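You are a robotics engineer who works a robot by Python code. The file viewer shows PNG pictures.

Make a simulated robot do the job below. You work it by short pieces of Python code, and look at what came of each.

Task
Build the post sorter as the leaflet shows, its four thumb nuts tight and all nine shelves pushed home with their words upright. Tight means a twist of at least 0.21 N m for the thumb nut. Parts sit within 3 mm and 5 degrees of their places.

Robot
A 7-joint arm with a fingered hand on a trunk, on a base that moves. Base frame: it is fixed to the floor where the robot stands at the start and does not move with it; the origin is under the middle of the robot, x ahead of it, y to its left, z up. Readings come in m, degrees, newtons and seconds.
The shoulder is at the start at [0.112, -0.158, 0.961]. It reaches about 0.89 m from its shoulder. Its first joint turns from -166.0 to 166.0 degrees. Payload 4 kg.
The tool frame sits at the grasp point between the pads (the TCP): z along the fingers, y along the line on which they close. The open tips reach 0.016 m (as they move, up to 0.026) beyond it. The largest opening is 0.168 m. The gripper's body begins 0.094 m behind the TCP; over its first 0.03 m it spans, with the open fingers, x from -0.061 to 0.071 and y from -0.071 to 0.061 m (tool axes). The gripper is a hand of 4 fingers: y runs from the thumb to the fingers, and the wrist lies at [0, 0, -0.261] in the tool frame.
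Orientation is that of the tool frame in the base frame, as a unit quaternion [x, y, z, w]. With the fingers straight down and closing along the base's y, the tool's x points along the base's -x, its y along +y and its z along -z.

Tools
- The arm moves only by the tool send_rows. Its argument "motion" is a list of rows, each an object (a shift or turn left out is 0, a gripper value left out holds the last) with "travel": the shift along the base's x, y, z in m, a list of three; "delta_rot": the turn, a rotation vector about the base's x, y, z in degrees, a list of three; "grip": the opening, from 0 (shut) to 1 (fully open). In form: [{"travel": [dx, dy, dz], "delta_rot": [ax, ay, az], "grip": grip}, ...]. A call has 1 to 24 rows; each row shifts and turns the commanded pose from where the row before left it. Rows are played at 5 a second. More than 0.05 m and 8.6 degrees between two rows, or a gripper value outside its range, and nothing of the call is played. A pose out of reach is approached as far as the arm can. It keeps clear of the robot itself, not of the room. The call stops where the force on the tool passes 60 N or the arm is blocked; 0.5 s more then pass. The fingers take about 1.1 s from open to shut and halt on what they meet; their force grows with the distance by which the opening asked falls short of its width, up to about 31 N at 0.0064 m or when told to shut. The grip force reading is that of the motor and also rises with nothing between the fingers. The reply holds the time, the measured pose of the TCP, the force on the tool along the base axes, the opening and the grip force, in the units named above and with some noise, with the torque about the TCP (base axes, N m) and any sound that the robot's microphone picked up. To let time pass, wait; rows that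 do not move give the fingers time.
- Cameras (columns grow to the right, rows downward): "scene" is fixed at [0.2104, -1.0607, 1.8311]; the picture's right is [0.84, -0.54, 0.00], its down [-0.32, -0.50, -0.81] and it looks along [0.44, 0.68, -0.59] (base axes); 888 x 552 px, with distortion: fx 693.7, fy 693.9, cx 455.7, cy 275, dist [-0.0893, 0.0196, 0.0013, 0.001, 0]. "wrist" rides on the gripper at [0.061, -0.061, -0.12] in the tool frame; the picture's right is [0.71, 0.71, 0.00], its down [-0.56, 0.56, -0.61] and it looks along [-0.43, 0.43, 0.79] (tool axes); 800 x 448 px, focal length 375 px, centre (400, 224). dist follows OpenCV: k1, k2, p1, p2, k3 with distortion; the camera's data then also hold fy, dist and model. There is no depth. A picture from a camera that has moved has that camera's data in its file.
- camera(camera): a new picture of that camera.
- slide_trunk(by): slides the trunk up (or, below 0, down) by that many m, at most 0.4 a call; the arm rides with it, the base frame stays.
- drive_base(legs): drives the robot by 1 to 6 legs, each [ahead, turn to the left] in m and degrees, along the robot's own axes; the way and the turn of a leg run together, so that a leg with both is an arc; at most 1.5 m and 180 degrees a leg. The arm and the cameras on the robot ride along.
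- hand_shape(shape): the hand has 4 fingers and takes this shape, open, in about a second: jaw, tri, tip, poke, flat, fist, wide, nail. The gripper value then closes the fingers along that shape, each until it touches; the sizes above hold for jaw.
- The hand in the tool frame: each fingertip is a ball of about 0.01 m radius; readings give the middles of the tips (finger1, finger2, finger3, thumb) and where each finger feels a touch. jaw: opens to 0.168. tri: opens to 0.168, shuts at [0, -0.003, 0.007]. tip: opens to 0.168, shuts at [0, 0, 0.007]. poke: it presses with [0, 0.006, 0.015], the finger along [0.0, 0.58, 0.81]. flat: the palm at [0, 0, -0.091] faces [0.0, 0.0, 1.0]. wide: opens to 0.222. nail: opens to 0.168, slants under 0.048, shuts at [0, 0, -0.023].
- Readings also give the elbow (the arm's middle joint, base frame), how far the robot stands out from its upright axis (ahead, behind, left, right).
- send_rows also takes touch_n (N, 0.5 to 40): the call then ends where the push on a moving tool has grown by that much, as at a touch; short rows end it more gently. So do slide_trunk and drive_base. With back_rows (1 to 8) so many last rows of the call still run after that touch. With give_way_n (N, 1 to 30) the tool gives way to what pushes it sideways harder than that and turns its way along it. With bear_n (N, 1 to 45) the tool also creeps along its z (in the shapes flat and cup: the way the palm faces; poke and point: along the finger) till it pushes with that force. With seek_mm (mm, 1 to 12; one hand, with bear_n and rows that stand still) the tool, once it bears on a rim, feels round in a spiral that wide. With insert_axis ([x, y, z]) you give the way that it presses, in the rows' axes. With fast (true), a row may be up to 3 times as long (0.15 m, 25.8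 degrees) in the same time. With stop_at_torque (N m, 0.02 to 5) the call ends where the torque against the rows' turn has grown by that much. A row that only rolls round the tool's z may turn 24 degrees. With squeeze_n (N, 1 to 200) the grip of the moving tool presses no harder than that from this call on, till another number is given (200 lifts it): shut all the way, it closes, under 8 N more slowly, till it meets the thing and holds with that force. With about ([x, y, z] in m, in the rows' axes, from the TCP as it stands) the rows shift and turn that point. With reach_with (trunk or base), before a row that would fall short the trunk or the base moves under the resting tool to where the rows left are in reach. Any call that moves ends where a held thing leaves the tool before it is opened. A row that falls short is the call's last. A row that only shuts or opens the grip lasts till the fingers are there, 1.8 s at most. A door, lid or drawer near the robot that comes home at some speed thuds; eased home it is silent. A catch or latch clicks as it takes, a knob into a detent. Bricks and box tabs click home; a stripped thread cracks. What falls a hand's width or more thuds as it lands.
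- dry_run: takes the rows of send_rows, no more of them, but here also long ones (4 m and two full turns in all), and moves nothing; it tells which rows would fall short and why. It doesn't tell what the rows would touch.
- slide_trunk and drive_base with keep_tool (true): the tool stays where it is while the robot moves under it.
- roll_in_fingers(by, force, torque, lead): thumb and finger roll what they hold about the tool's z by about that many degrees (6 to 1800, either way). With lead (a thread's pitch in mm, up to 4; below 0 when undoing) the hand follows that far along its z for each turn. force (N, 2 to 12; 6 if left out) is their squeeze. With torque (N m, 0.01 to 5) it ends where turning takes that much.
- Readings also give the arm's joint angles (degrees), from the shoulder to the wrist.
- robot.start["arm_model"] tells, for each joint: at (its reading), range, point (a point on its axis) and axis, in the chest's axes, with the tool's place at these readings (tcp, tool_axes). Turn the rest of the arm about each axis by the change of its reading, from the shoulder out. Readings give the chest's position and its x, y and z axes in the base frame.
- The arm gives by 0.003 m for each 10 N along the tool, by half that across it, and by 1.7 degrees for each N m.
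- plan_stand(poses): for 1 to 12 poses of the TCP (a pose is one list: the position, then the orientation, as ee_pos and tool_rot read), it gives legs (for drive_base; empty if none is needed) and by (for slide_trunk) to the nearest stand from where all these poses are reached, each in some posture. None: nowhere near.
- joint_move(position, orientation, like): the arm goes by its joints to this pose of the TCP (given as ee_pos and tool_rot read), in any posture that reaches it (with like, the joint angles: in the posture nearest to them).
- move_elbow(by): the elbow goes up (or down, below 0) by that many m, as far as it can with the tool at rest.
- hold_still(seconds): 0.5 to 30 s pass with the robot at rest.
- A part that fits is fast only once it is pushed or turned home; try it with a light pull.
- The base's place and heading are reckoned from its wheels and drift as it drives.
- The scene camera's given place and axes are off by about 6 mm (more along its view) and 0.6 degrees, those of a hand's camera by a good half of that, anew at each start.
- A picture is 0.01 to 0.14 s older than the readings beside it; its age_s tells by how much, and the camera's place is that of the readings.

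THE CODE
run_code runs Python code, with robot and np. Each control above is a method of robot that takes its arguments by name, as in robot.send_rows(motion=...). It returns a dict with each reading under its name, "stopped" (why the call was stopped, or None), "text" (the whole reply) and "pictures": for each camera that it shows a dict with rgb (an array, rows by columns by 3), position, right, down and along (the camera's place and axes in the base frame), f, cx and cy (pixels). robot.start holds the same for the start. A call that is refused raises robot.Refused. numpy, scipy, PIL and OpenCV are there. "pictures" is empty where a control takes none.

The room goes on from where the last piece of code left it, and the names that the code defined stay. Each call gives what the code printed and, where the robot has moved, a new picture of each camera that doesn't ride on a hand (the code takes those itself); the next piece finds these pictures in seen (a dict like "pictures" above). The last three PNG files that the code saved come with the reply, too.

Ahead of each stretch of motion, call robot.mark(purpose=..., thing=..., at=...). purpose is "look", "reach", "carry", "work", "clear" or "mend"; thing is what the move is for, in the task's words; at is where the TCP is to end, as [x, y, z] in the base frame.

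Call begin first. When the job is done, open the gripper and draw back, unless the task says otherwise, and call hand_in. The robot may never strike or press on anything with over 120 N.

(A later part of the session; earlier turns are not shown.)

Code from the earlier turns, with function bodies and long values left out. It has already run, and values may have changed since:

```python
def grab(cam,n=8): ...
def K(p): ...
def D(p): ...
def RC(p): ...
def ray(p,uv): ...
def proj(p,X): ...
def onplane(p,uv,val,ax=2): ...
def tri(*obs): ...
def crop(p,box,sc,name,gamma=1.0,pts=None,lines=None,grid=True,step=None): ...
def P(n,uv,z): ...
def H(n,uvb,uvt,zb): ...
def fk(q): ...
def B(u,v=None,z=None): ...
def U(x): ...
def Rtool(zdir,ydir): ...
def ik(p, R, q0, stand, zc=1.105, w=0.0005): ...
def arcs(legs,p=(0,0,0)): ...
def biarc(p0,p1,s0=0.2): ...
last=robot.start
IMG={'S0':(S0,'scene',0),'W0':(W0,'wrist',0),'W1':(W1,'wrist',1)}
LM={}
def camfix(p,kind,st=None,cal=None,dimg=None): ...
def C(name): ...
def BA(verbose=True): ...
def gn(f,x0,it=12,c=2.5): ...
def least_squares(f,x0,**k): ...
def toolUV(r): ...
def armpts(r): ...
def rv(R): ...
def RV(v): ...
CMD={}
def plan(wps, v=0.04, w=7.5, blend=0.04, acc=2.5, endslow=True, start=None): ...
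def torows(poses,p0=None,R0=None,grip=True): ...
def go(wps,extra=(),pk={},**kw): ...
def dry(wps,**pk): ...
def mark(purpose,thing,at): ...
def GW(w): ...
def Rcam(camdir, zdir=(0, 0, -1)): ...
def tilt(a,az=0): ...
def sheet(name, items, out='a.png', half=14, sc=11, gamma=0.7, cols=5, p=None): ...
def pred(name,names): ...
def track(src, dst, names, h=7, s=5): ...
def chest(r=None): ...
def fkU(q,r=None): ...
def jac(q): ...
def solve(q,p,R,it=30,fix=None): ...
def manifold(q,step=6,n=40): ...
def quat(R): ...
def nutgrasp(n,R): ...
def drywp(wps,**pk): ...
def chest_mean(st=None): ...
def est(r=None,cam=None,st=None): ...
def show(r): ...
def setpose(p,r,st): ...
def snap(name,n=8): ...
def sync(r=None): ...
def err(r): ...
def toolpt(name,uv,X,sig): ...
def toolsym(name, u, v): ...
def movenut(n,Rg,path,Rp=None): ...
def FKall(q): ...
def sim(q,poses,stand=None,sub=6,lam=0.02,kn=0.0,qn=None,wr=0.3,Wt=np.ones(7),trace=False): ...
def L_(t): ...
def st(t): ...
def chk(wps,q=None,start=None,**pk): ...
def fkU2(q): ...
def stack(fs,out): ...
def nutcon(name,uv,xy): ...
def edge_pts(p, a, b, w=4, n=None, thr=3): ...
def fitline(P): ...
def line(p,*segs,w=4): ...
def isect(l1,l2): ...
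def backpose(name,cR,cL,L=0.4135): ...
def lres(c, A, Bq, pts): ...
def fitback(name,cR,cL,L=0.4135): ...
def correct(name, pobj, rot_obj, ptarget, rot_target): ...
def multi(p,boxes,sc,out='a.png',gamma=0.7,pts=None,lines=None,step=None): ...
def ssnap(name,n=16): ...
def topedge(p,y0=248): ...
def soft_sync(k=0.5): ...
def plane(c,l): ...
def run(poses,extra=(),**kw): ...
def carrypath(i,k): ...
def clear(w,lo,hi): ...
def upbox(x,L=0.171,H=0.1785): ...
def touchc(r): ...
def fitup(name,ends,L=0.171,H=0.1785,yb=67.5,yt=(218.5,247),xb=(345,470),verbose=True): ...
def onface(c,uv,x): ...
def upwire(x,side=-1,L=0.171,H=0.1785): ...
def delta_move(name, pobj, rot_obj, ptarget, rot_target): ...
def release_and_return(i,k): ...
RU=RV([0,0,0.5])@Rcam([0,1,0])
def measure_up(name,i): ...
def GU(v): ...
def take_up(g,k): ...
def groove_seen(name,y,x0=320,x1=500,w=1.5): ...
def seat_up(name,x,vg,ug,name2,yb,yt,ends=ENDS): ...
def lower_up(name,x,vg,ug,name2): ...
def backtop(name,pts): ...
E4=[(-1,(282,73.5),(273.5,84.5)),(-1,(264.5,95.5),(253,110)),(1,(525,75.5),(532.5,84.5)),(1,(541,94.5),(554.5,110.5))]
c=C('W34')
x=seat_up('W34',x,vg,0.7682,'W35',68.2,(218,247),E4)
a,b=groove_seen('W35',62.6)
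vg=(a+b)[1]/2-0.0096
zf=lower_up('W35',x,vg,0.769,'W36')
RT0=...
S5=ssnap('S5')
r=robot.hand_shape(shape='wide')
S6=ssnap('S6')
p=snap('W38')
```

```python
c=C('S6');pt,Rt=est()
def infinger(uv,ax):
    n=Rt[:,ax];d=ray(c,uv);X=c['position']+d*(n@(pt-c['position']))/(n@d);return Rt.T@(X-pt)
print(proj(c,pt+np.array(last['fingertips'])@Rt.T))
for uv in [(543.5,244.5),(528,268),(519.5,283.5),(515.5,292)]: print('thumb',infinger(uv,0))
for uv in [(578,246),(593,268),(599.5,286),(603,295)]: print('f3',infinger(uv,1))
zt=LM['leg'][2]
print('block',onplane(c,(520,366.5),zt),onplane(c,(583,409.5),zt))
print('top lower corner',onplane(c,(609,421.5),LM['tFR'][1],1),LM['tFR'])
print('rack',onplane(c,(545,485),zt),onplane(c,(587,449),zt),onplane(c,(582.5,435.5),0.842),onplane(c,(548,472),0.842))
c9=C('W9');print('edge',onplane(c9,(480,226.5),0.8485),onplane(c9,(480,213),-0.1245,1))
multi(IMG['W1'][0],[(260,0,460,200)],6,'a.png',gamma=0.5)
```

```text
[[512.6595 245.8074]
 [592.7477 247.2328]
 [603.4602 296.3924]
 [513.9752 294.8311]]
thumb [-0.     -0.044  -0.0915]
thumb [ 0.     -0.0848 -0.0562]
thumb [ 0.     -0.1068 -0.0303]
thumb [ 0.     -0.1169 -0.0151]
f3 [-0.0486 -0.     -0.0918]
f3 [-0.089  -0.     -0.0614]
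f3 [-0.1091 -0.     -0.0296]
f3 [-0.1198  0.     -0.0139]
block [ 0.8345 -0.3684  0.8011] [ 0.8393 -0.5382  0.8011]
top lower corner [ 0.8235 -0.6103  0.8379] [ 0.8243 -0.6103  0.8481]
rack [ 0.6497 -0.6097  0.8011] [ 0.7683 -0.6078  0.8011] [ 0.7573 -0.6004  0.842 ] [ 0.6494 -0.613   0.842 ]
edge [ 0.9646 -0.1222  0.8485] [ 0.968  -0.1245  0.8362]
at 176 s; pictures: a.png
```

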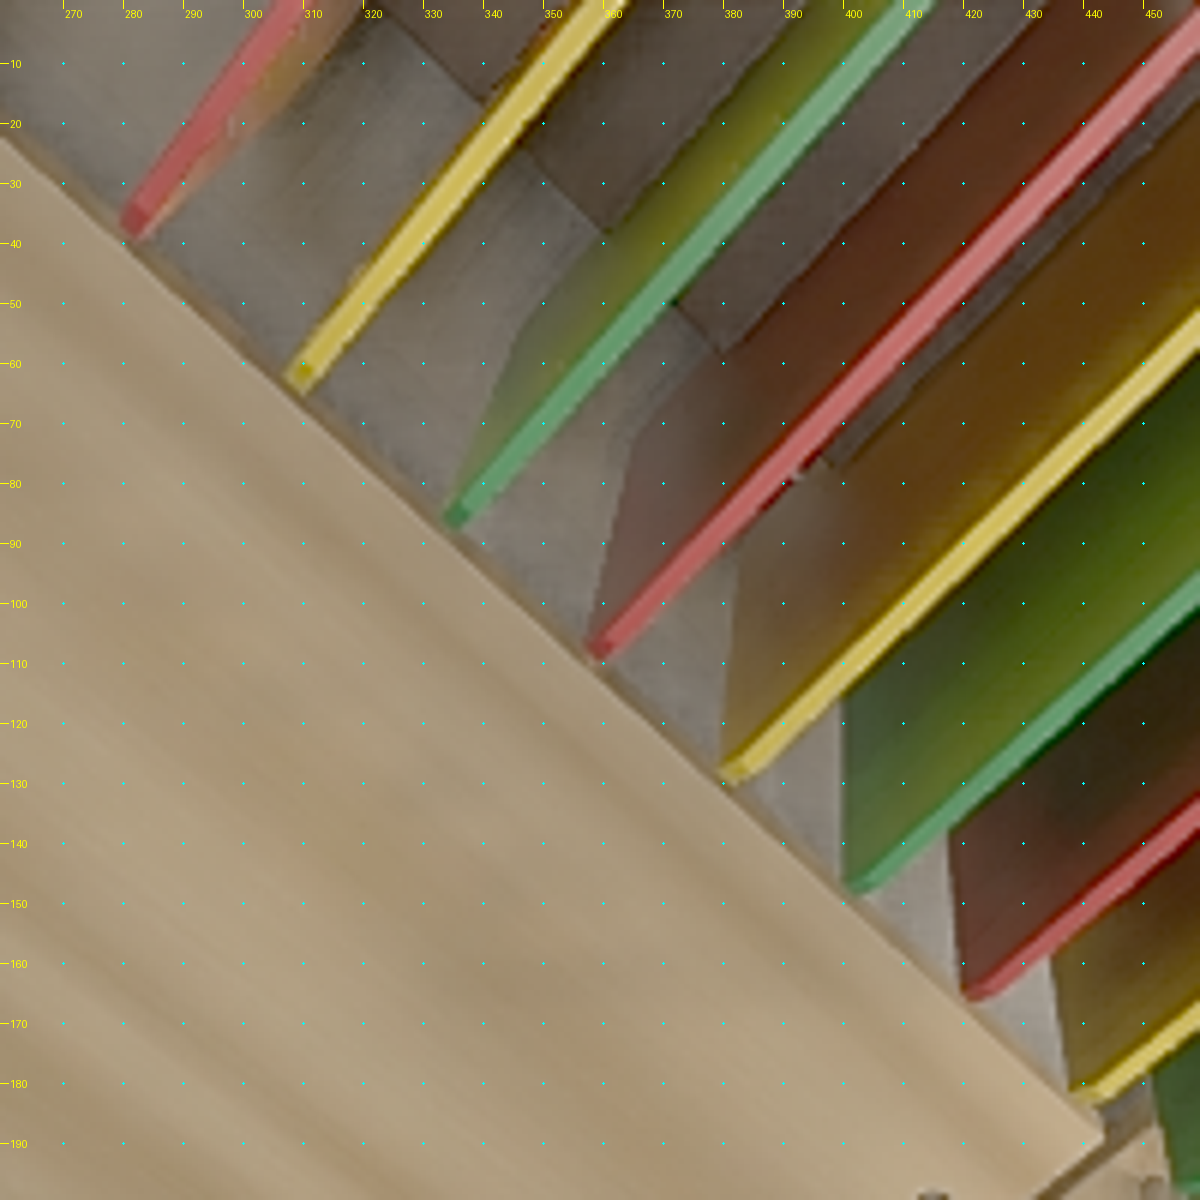

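```python
import inspect
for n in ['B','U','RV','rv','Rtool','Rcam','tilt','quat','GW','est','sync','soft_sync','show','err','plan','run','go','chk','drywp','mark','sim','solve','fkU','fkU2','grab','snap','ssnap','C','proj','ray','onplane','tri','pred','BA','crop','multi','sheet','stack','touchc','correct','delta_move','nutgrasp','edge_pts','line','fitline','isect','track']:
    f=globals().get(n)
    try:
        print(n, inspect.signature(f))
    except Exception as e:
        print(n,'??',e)
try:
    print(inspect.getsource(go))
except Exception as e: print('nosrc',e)
print(last['text'])
print(CMD)
```

```text
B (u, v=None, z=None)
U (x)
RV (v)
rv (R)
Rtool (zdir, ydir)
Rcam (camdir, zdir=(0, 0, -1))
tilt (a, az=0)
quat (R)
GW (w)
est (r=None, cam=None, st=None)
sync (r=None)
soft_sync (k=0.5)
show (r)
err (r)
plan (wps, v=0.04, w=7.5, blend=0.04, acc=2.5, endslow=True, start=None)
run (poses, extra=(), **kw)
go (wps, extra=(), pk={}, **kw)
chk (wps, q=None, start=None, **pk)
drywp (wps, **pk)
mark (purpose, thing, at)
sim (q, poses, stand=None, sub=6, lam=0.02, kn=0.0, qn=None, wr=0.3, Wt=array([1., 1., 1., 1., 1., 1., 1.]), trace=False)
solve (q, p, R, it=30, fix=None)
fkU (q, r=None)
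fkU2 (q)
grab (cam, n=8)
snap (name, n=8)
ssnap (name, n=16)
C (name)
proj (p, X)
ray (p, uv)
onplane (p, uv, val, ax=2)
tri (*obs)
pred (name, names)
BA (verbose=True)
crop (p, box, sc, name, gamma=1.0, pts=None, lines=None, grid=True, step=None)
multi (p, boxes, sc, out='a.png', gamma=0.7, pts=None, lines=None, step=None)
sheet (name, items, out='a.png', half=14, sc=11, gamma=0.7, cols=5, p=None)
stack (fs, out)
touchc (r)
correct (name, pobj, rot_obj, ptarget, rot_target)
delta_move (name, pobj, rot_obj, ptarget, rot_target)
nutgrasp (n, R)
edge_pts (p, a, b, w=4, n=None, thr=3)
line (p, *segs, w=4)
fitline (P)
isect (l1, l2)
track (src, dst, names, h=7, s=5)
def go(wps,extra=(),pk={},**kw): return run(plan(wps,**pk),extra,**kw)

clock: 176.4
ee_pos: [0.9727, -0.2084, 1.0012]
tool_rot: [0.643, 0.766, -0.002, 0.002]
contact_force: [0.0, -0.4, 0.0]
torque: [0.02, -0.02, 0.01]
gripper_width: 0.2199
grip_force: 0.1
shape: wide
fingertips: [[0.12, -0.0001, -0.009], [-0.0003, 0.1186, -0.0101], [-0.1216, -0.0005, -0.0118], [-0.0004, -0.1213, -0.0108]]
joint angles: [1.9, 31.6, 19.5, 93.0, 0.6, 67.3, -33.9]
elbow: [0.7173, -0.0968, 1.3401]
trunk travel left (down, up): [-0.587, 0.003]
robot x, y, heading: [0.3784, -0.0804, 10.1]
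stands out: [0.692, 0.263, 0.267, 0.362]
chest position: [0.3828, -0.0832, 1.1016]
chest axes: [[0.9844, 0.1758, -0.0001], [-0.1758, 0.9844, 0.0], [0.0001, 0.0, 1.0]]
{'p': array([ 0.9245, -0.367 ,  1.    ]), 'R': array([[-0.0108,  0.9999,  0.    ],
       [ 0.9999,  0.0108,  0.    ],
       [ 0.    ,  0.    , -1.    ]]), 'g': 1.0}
at 176 s; pictures: none, as the robot has not moved
```

```python
snap('W39'); ssnap('S7')
from PIL import Image
print(IMG['W39'].keys())
Image.fromarray(np.clip(IMG['W39']['rgb'],0,255).astype(np.uint8)).resize((1600,896),Image.LANCZOS).save('a.png')
Image.fromarray(np.clip(IMG['S7']['rgb'],0,255).astype(np.uint8)).resize((1776,1104),Image.LANCZOS).save('b.png')
```

```text
Traceback (most recent call last):
  File "code80", line 4, in <module>
    print(IMG['W39'].keys())
          ^^^^^^^^^^^^^^^
AttributeError: 'tuple' object has no attribute 'keys'
at 176 s; pictures: none, as the robot has not moved
```

```python
crop(C('W39'),(0,0,800,448),2,'a.png',0.8)
crop(C('S7'),(0,0,888,552),2,'b.png',0.8)
```

```text
at 176 s; pictures: a.png, b.png
```

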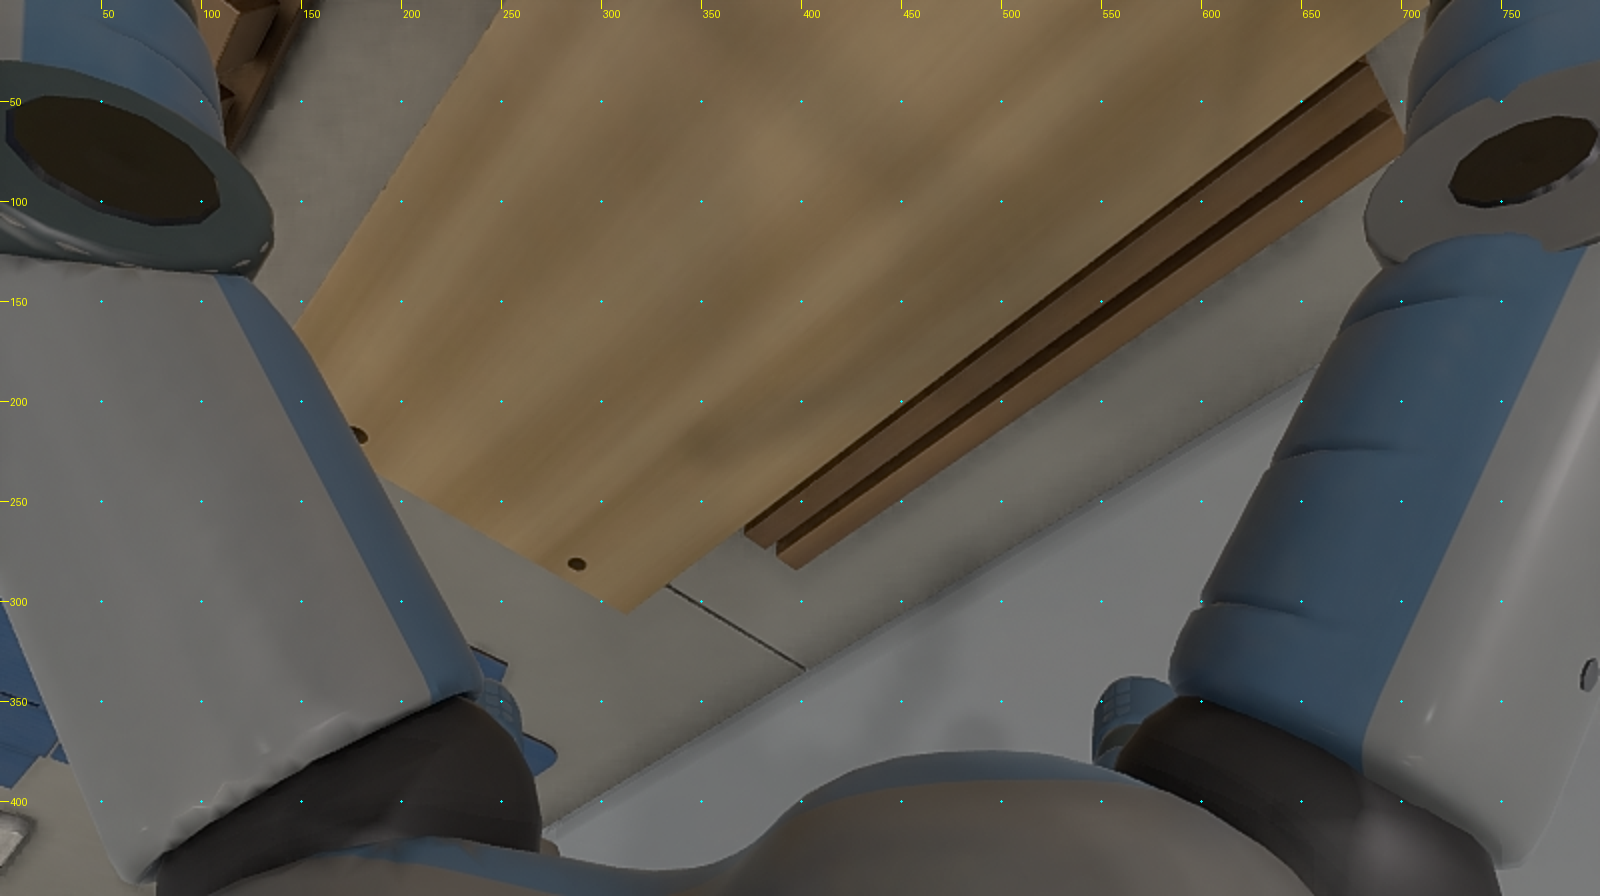

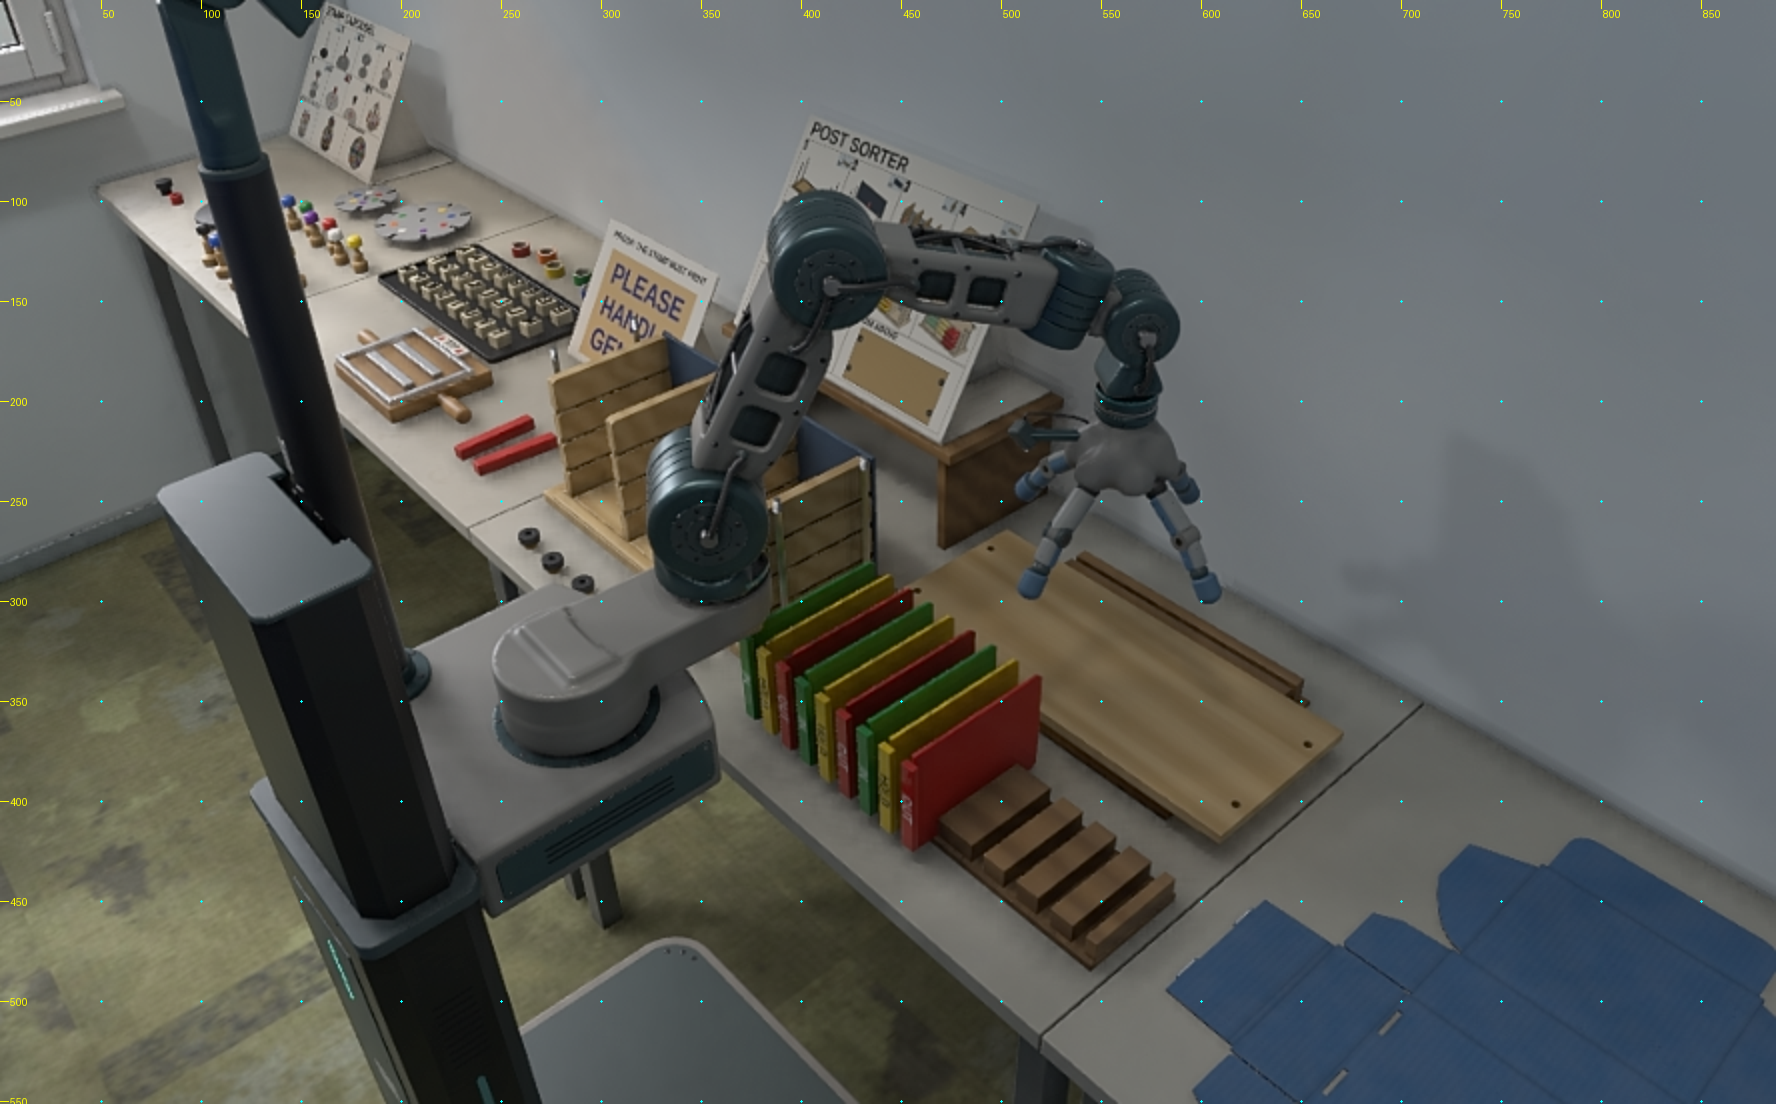

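```python
mark('reach','top',(0.9245,-0.367,0.846))
r=go([((0.9248,-0.367,0.935),RT0,None)],extra=[{}])
snap('W40'); ssnap('S8')
pt,Rt=IMG['W40'][0]['tool'];print(pt,rv(Rt@RT0.T))
tips=np.array(last['fingertips'])@Rt.T+pt;print(tips)
c=C('W40')
TB=np.array([(1.024,-0.124,0.8485),(1.028,-0.608,0.8485),(0.824,-0.610,0.8485),(0.820,-0.126,0.8485)])
HO=np.array([(0.861,-0.141,0.8485),(0.981,-0.140,0.8485),(0.9856,-0.593,0.8485),(0.867,-0.594,0.8485)])
def seg(c,a,b,n=20):
    P=np.linspace(a,b,n);Y=(P-c['position'])@RC(c);P=P[Y[:,2]>0.03];return proj(c,P)
crop(c,(0,0,800,448),2,'a.png',0.7,pts=proj(c,HO),lines=[seg(c,TB[i],TB[(i+1)%4]) for i in range(3)])
s=C('S8')
crop(s,(420,230,690,430),6,'b.png',0.8,pts=proj(s,np.r_[tips,[(0.787,v,0.933) for v in (-0.34,-0.371,-0.402)]]))
```

```text
t 177.5 stop None uvz [ 0.9242 -0.3667  0.934 ] F [0.  0.2 0.2] T [ 0.04 -0.03  0.01] w 0.2201 gf 0.1 q [1.2, 32.5, 25.0, 98.9, 0.4, 55.9, -33.9] chest z 1.1016
   est [ 0.9247 -0.3667  0.9343] est-cmd mm [-0.1  0.3 -0.7] deg [-0.27  0.03 -0.13]
   >> ["joints allow a turn about the tool's z of: [210.0, -150.0]"]
[ 0.9247 -0.3669  0.9343] [-0.2233  0.0168 -0.0897]
[[ 0.9235 -0.2469  0.9429]
 [ 1.0433 -0.3661  0.9444]
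 [ 0.9261 -0.4893  0.9455]
 [ 0.8034 -0.3684  0.9452]]
at 177 s; pictures: scene, a.png, b.png
```

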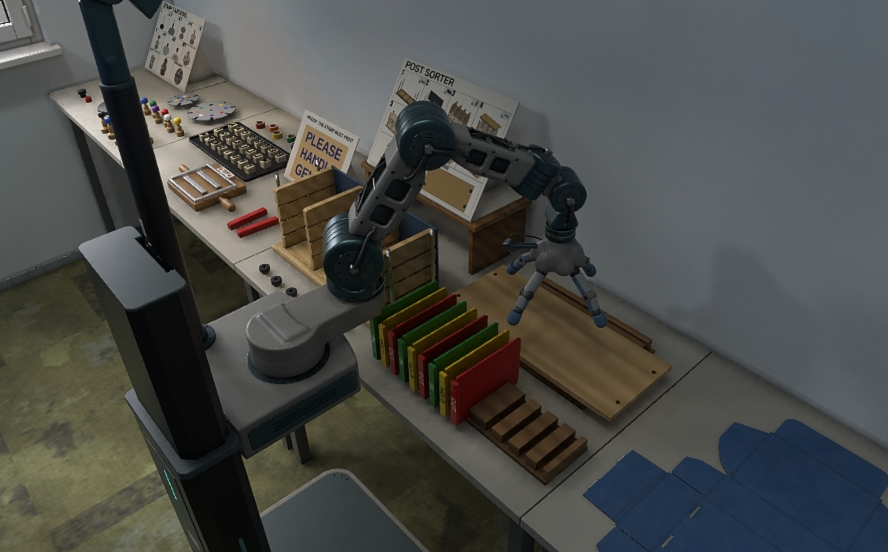

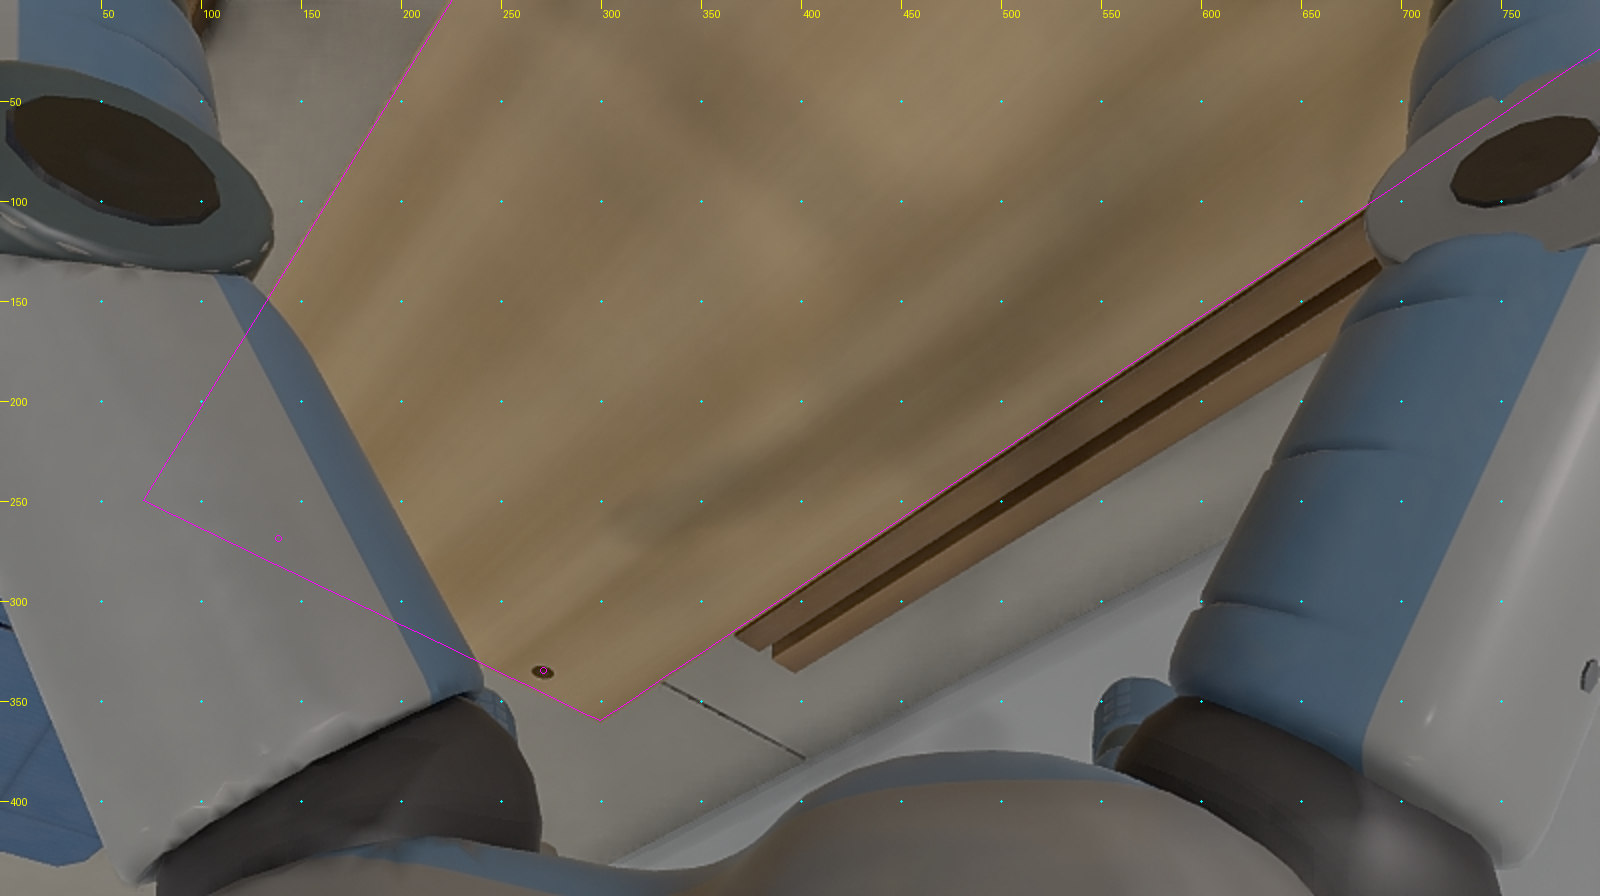

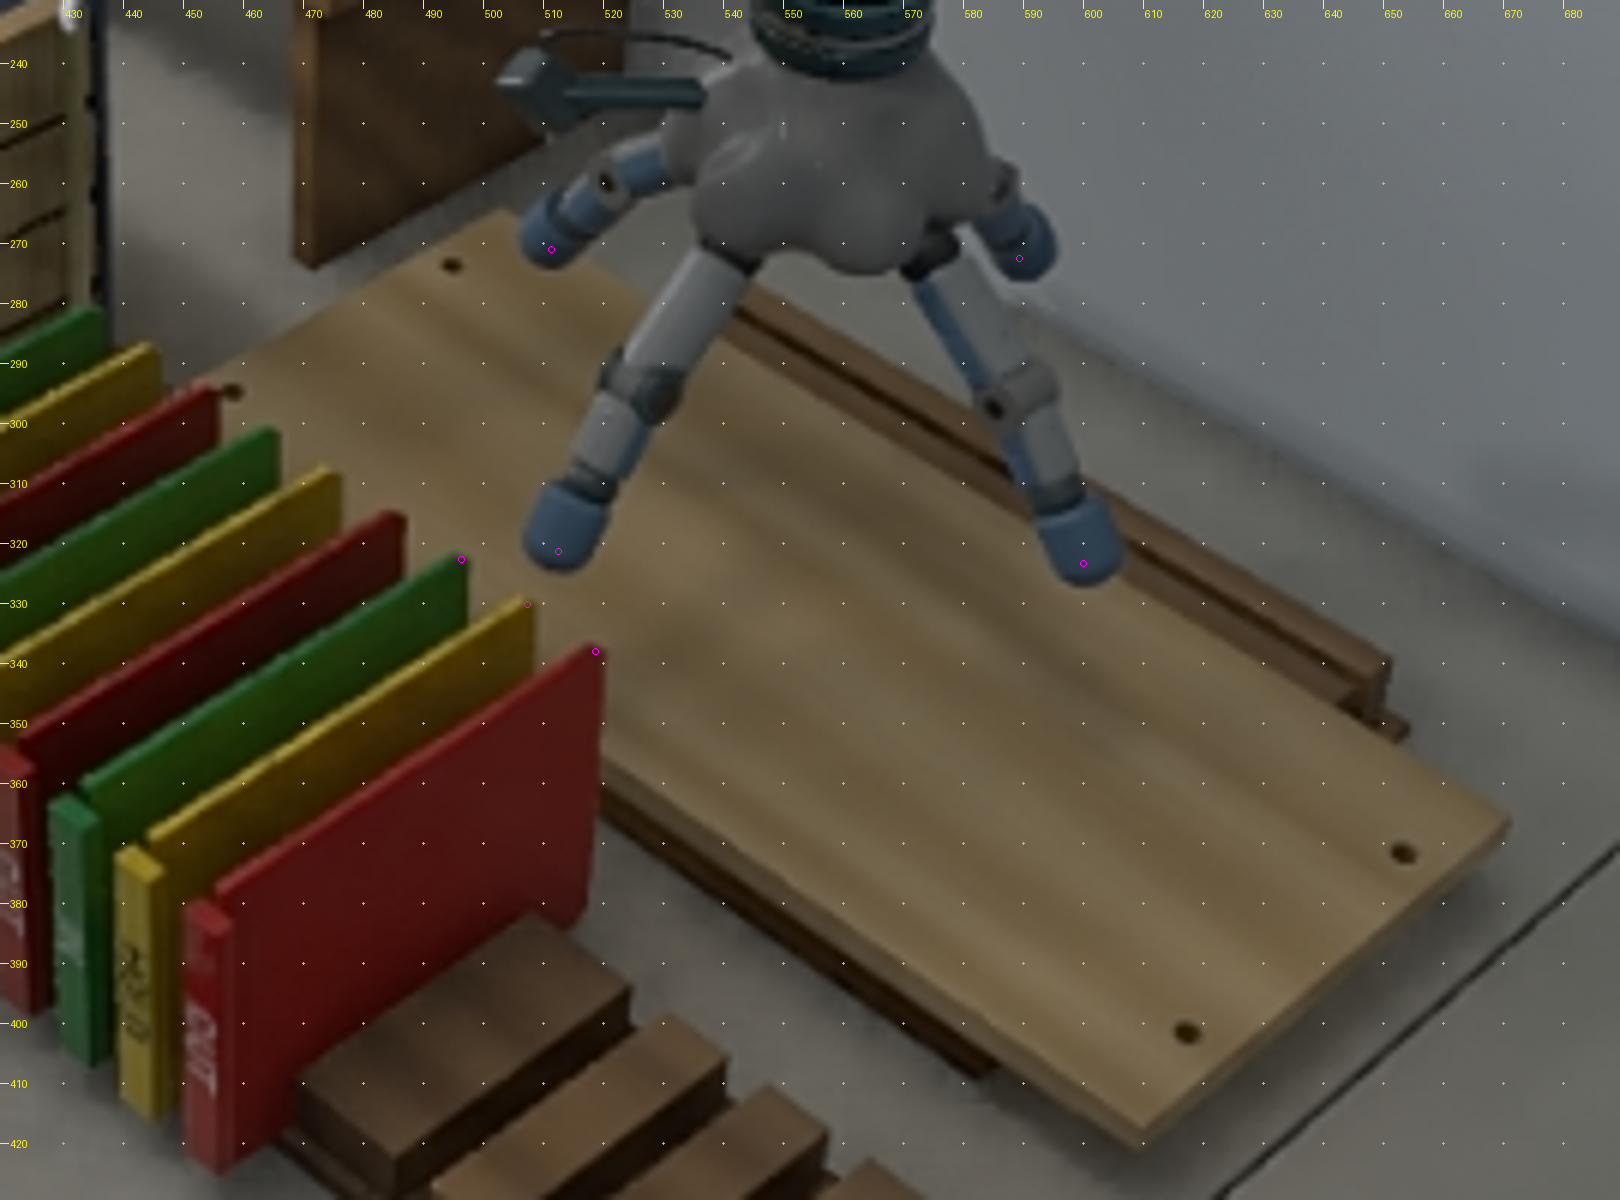

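```python
r=go([((0.926,-0.367,0.915),RT0,None),((0.9245,-0.367,0.86),RT0,None),((0.9243,-0.367,0.840),RT0,None)],pk=dict(v=0.008,acc=1.0),touch_n=4,squeeze_n=2)
print(r['text'])
snap('W41'); ssnap('S9')
pt,Rt=IMG['W41'][0]['tool'];print(pt,rv(Rt@RT0.T))
tips=np.array(last['fingertips'])@Rt.T+pt;print(tips)
c=C('W41')
crop(c,(0,0,800,448),2,'a.png',0.7,lines=[seg(c,TB[i],TB[(i+1)%4]) for i in range(3)])
s=C('S9')
crop(s,(420,230,690,430),6,'b.png',0.8,pts=proj(s,np.r_[tips]))
```

```text
t 181.9 stop stopped in row 13: the force on the tool changed by as much as was asked; the commanded pose now lies on the row's line, as far along as the tool got uvz [ 0.9232 -0.3665  0.845 ] F [-0.  -0.3  0.5] T [0.03 0.   0.03] w 0.2207 gf 0.0 q [1.5, 32.4, 35.6, 102.3, 0.1, 42.1, -33.9] chest z 1.1015
   est [ 0.9234 -0.3668  0.8449] est-cmd mm [-0.9  0.2  0. ] deg [-0.07  0.07 -0.02]
   >> ['touch: [[0.1217, -0.001, -0.0029], -, -, -]', "joints allow a turn about the tool's z of: [210.0, -150.0]"]
clock: 181.9
ee_pos: [0.971, -0.2091, 0.845]
tool_rot: [0.642, 0.767, -0.001, 0.0]
contact_force: [0.0, -0.3, 0.5]
torque: [0.03, 0.01, 0.03]
gripper_width: 0.2207
grip_force: 0.0
shape: wide
fingertips: [[0.1219, -0.0003, -0.0122], [-0.0003, 0.1186, -0.0101], [-0.1222, -0.0003, -0.0116], [-0.0004, -0.1213, -0.0108]]
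touch: [[0.1217, -0.001, -0.0029], -, -, -]
joint angles: [1.5, 32.4, 35.6, 102.3, 0.1, 42.1, -33.9]
elbow: [0.7727, -0.1211, 1.2945]
joints allow a turn about the tool's z of: [210.0, -150.0]
trunk travel left (down, up): [-0.586, 0.004]
robot x, y, heading: [0.3784, -0.0804, 10.1]
stands out: [0.691, 0.263, 0.267, 0.363]
chest position: [0.3828, -0.0832, 1.1015]
chest axes: [[0.9844, 0.1758, 0.0], [-0.1758, 0.9844, 0.0], [0.0, 0.0, 1.0]]
stopped in row 13: the force on the tool changed by as much as was asked; the commanded pose now lies on the row's line, as far along as the tool got
[ 0.9235 -0.3669  0.8451] [-0.0858  0.0697 -0.0211]
[[ 0.9219 -0.245   0.8571]
 [ 1.0421 -0.366   0.855 ]
 [ 0.9244 -0.4891  0.8568]
 [ 0.8022 -0.3686  0.856 ]]
at 182 s; pictures: scene, a.png, b.png
```

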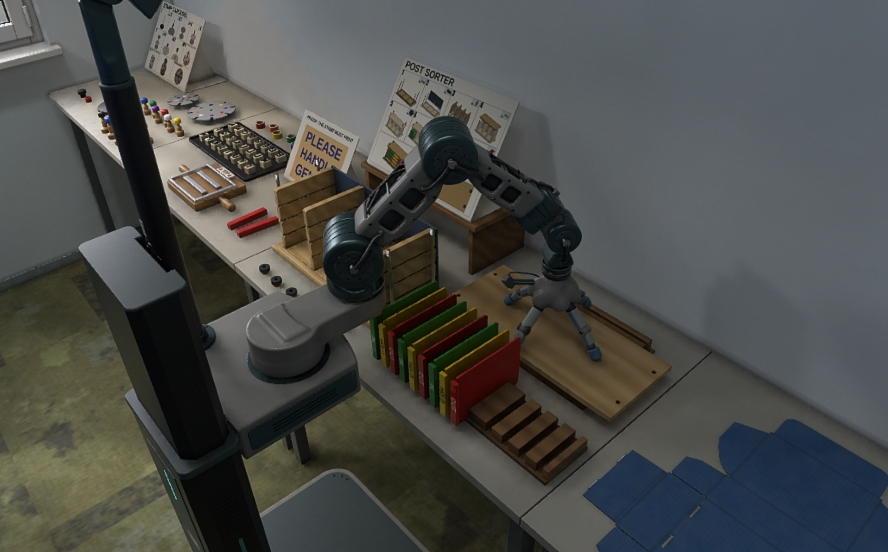

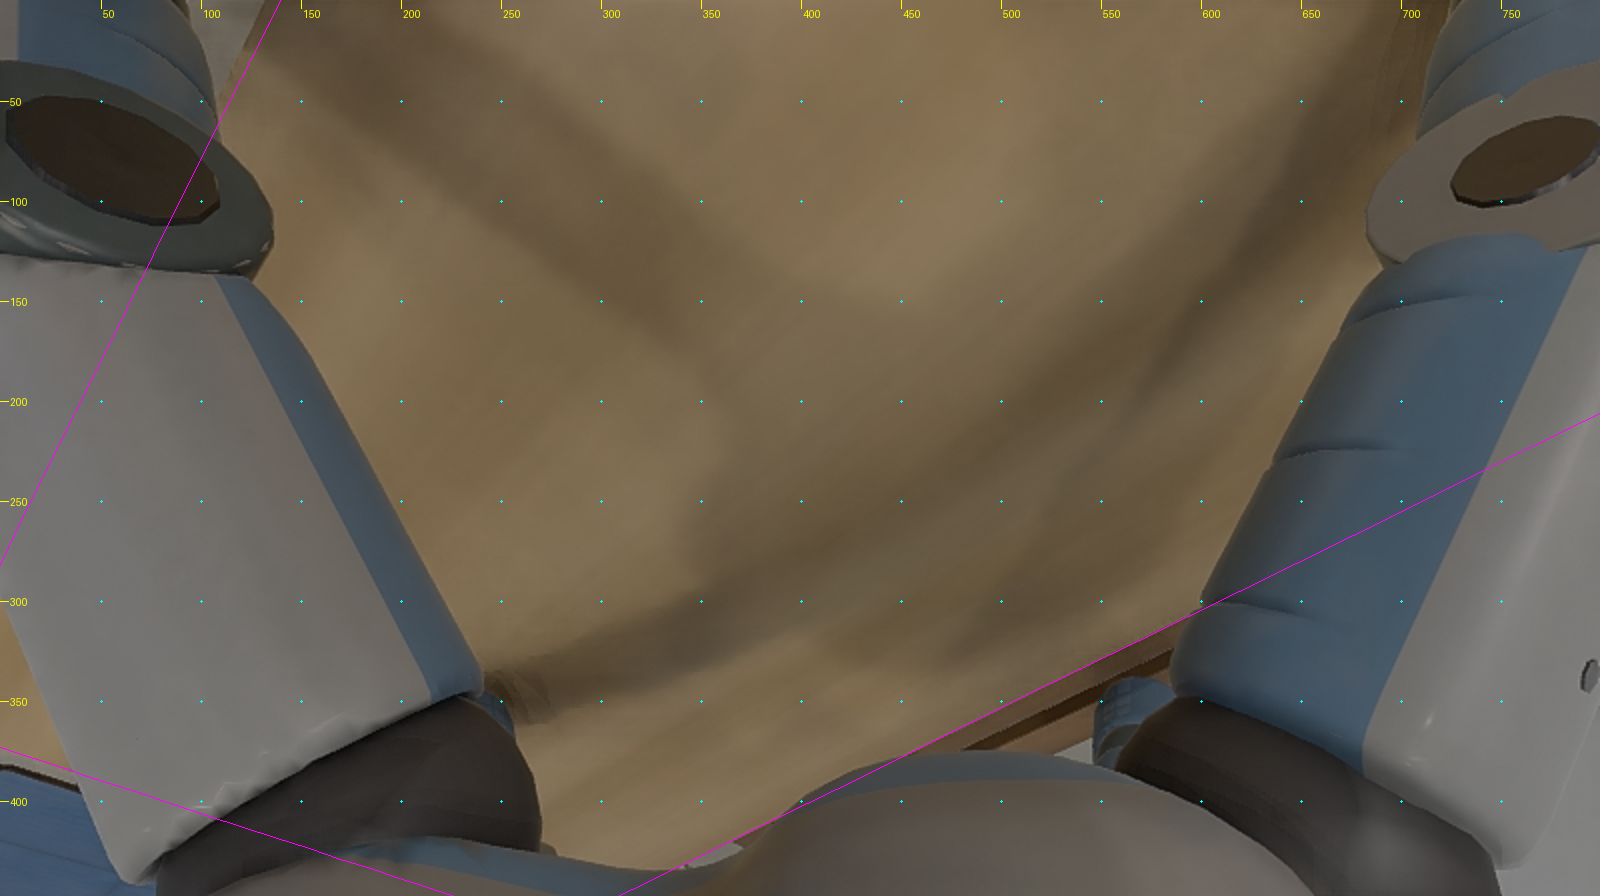

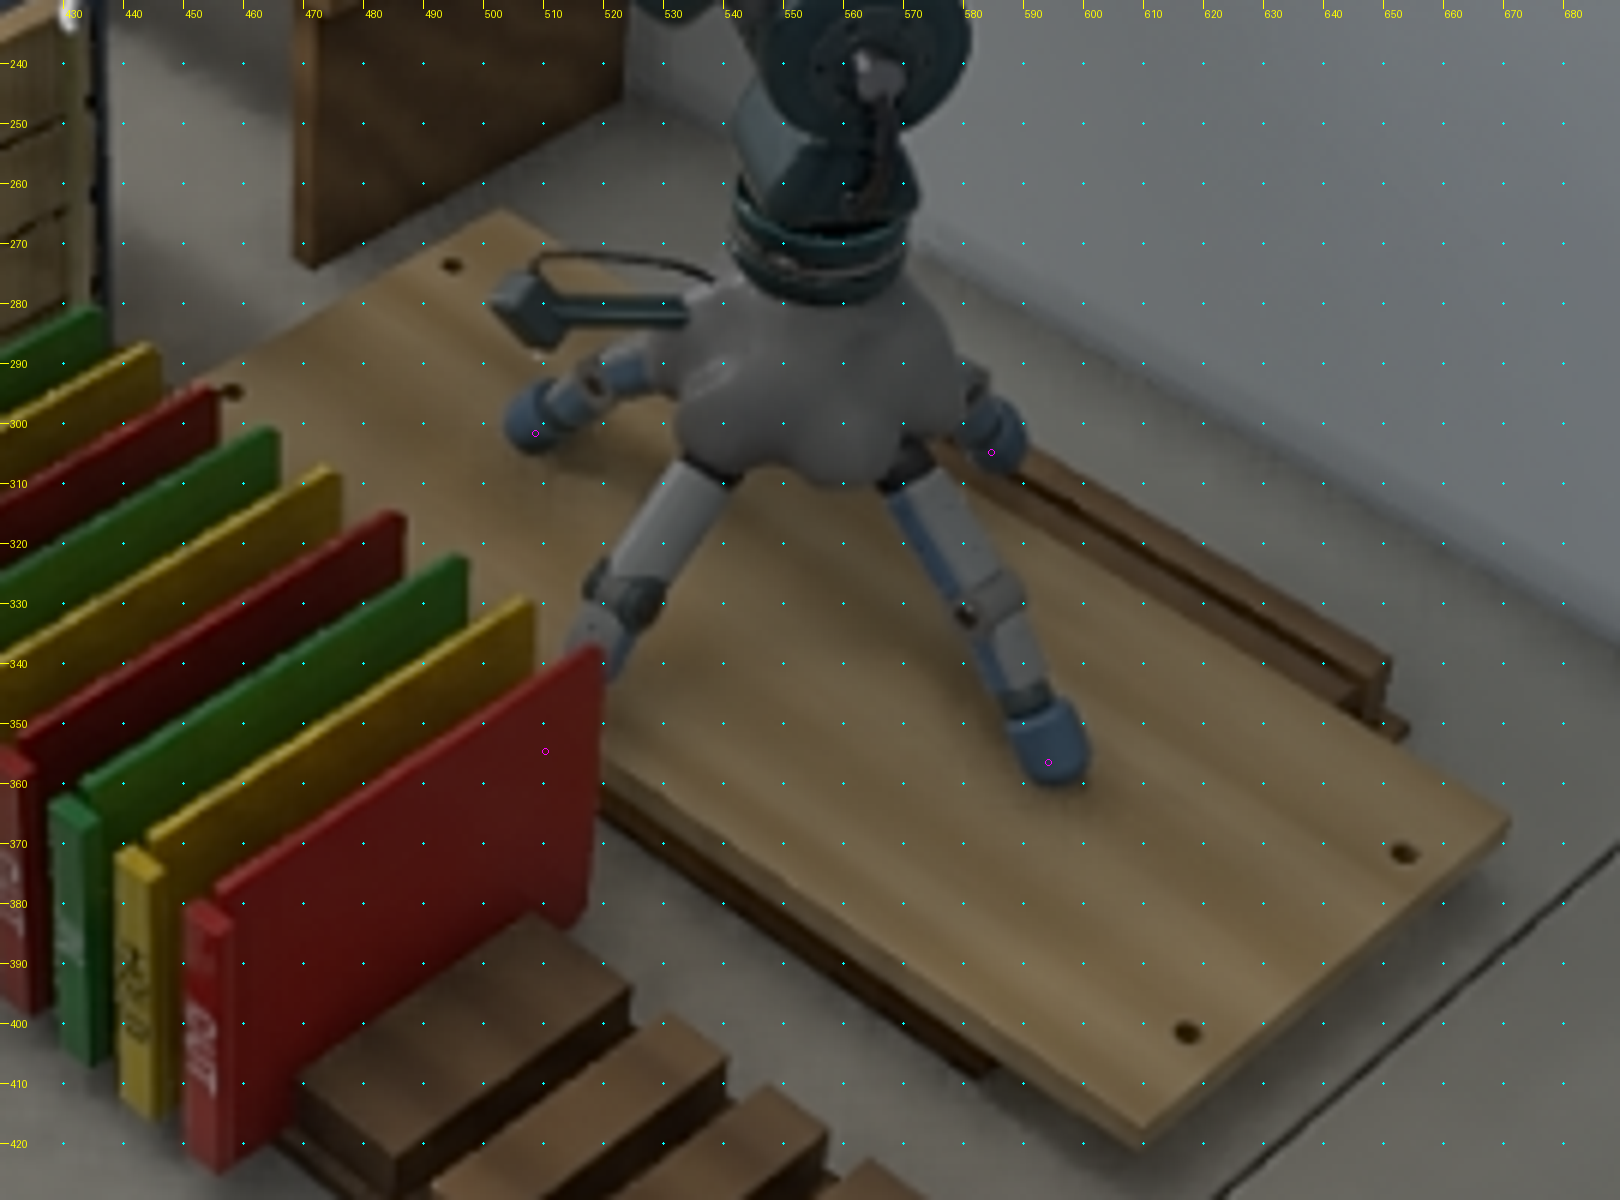

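```python
mark('reach','top',(0.924,-0.367,0.840))
p0=CMD['p'].copy()
r=run([(p0+[0,0,-0.0018*k],CMD['R'],1.0) for k in (1,2,3)],extra=[{},{}])
print(r['fingertips'],r.get('touch'),r['contact_force'])
pt,Rt=est();tips=np.array(last['fingertips'])@Rt.T+pt;print(tips)
```

```text
t 183.5 stop None uvz [ 0.9222 -0.3677  0.8417] F [0.8 1.7 8.9] T [-0.09 -0.   -0.01] w 0.2207 gf 0.1 q [1.6, 32.5, 35.9, 102.4, -0.1, 41.6, -33.9] chest z 1.1016
   est [ 0.9229 -0.3678  0.8421] est-cmd mm [-1.4 -0.8  2.6] deg [-0.01 -0.14 -0.13]
   >> ['mean force: [0.51, 0.32, 6.62]', 'touch: [[0.1235, -0.0008, -0.0057], -, [-0.1224, -0.0002, -0.0053], -]', "joints allow a turn about the tool's z of: [210.0, -150.0]"]
[[0.1231, 0.0004, -0.0128], [-0.0003, 0.1186, -0.0101], [-0.1223, 0.0, -0.0129], [-0.0004, -0.1213, -0.0108]] [[0.1235, -0.0008, -0.0057], None, [-0.1224, -0.0002, -0.0053], None] [0.5, 1.8, 8.9]
[[ 0.9223 -0.2447  0.8549]
 [ 1.0415 -0.3671  0.8525]
 [ 0.9239 -0.4901  0.855 ]
 [ 0.8016 -0.3692  0.8526]]
at 183 s; pictures: scene
```

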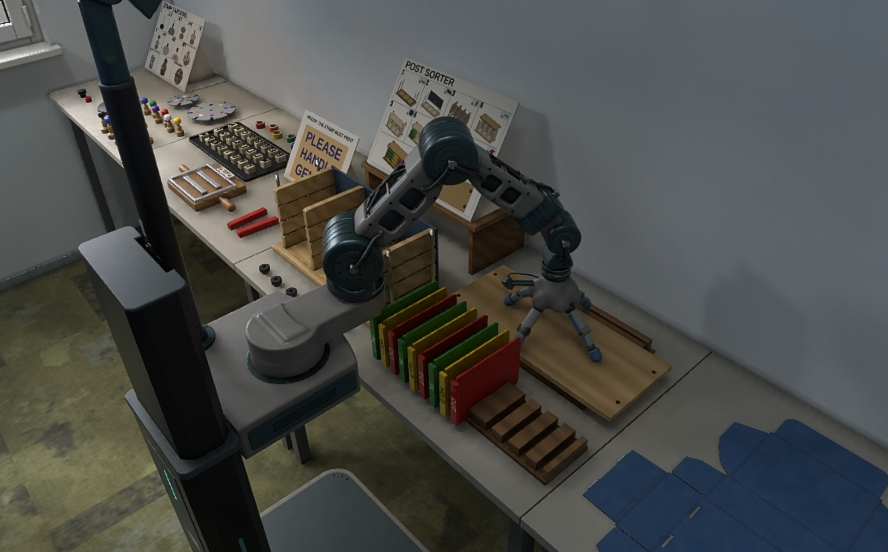

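```python
r=robot.hand_shape(shape='tip');show(r)
print(r['text'])
pt,Rt=est();tips=np.array(last['fingertips'])@Rt.T+pt;print(tips)
```

```text
t 184.4 stop None uvz [ 0.9221 -0.3696  0.8444] F [-3.8 -0.4 11.3] T [0.06 0.18 0.06] w 0.1683 gf 0.1 q [1.6, 32.3, 36.0, 102.2, 0.3, 42.0, -34.1] chest z 1.1032
clock: 184.4
ee_pos: [0.9704, -0.2123, 0.8444]
tool_rot: [0.642, 0.766, -0.003, -0.001]
contact_force: [-3.7, -1.0, 11.3]
torque: [0.03, 0.19, 0.06]
gripper_width: 0.1683
grip_force: 0.1
shape: tip
fingertips: [[0.1235, -0.0004, -0.0131], [0.0001, 0.1126, -0.0046], [-0.1239, 0.0, -0.0137], [-0.0002, -0.1098, -0.0017]]
touch: [[0.1239, 0.0, -0.0044], [0.0, 0.1048, -0.0048], -, [-0.0002, -0.1013, -0.0039]]
joint angles: [1.6, 32.3, 36.0, 102.2, 0.3, 42.0, -34.1]
elbow: [0.7724, -0.1192, 1.2941]
trunk travel left (down, up): [-0.586, 0.004]
robot x, y, heading: [0.3784, -0.0804, 10.1]
stands out: [0.682, 0.263, 0.267, 0.368]
chest position: [0.381, -0.0839, 1.1032]
chest axes: [[0.9845, 0.1756, 0.0008], [-0.1756, 0.9845, -0.0002], [-0.0009, 0.0001, 1.0]]
[[ 0.9208 -0.245   0.8561]
 [ 1.035  -0.3673  0.8472]
 [ 0.9238 -0.4924  0.8572]
 [ 0.8126 -0.3699  0.8455]]
at 184 s; pictures: scene
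```

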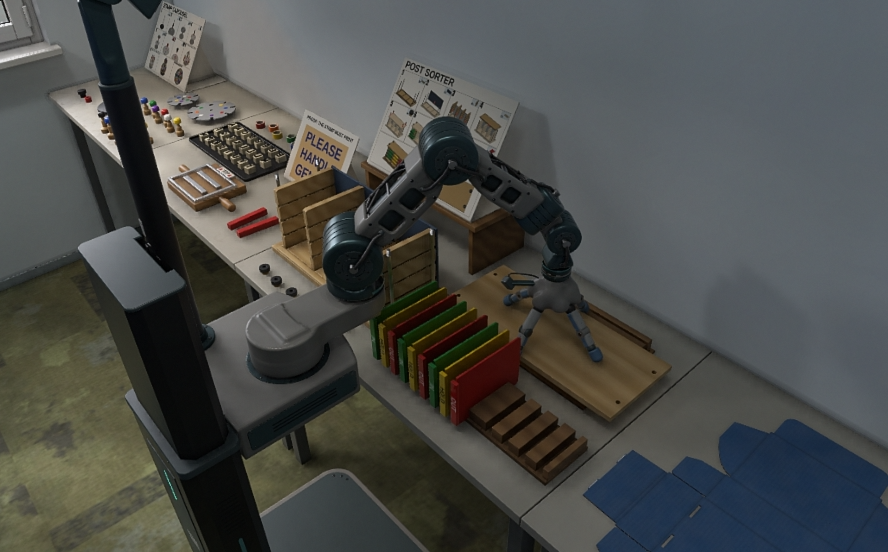

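```python
mark('reach','top',(0.923,-0.368,0.844))
r=robot.send_rows(motion=[{'grip':0.0},{},{}],squeeze_n=200);show(r);CMD['g']=0.0
print(r['text'])
pt,Rt=est();tips=np.array(last['fingertips'])@Rt.T+pt;print(tips)
```

```text
t 185.5 stop None uvz [ 0.9211 -0.3689  0.8444] F [-2.9  1.2 13.4] T [0.12 0.1  0.03] w 0.1683 gf 5.0 q [1.6, 32.4, 35.8, 102.4, 0.4, 41.9, -34.1] chest z 1.1031
clock: 185.5
ee_pos: [0.9694, -0.2118, 0.8444]
tool_rot: [0.642, 0.766, -0.003, 0.0]
contact_force: [-3.1, 0.7, 13.4]
mean force: [-3.34, -0.46, 12.29]
torque: [0.1, 0.12, 0.03]
gripper_width: 0.1683
grip_force: 5.0
shape: tip
fingertips: [[0.1235, 0.0, -0.0121], [0.0001, 0.1126, -0.0046], [-0.1216, -0.0002, -0.0113], [0.0001, -0.1094, -0.0017]]
touch: [[0.1232, 0.0003, -0.0045], [-0.0004, 0.1044, -0.0043], [-0.1217, -0.0006, -0.0028], [-0.0001, -0.1011, -0.0031]]
joint angles: [1.6, 32.4, 35.8, 102.4, 0.4, 41.9, -34.1]
elbow: [0.7716, -0.1234, 1.292]
joints allow a turn about the tool's z of: [210.0, -150.0]
trunk travel left (down, up): [-0.586, 0.004]
robot x, y, heading: [0.3784, -0.0804, 10.1]
stands out: [0.682, 0.263, 0.267, 0.365]
chest position: [0.3808, -0.0838, 1.1031]
chest axes: [[0.9844, 0.1758, 0.0011], [-0.1758, 0.9844, -0.0004], [-0.0011, 0.0002, 1.0]]
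[[ 0.9205 -0.2453  0.8553]
 [ 1.0341 -0.3677  0.8477]
 [ 0.9225 -0.4904  0.8554]
 [ 0.8121 -0.3697  0.8458]]
at 186 s; pictures: scene
```

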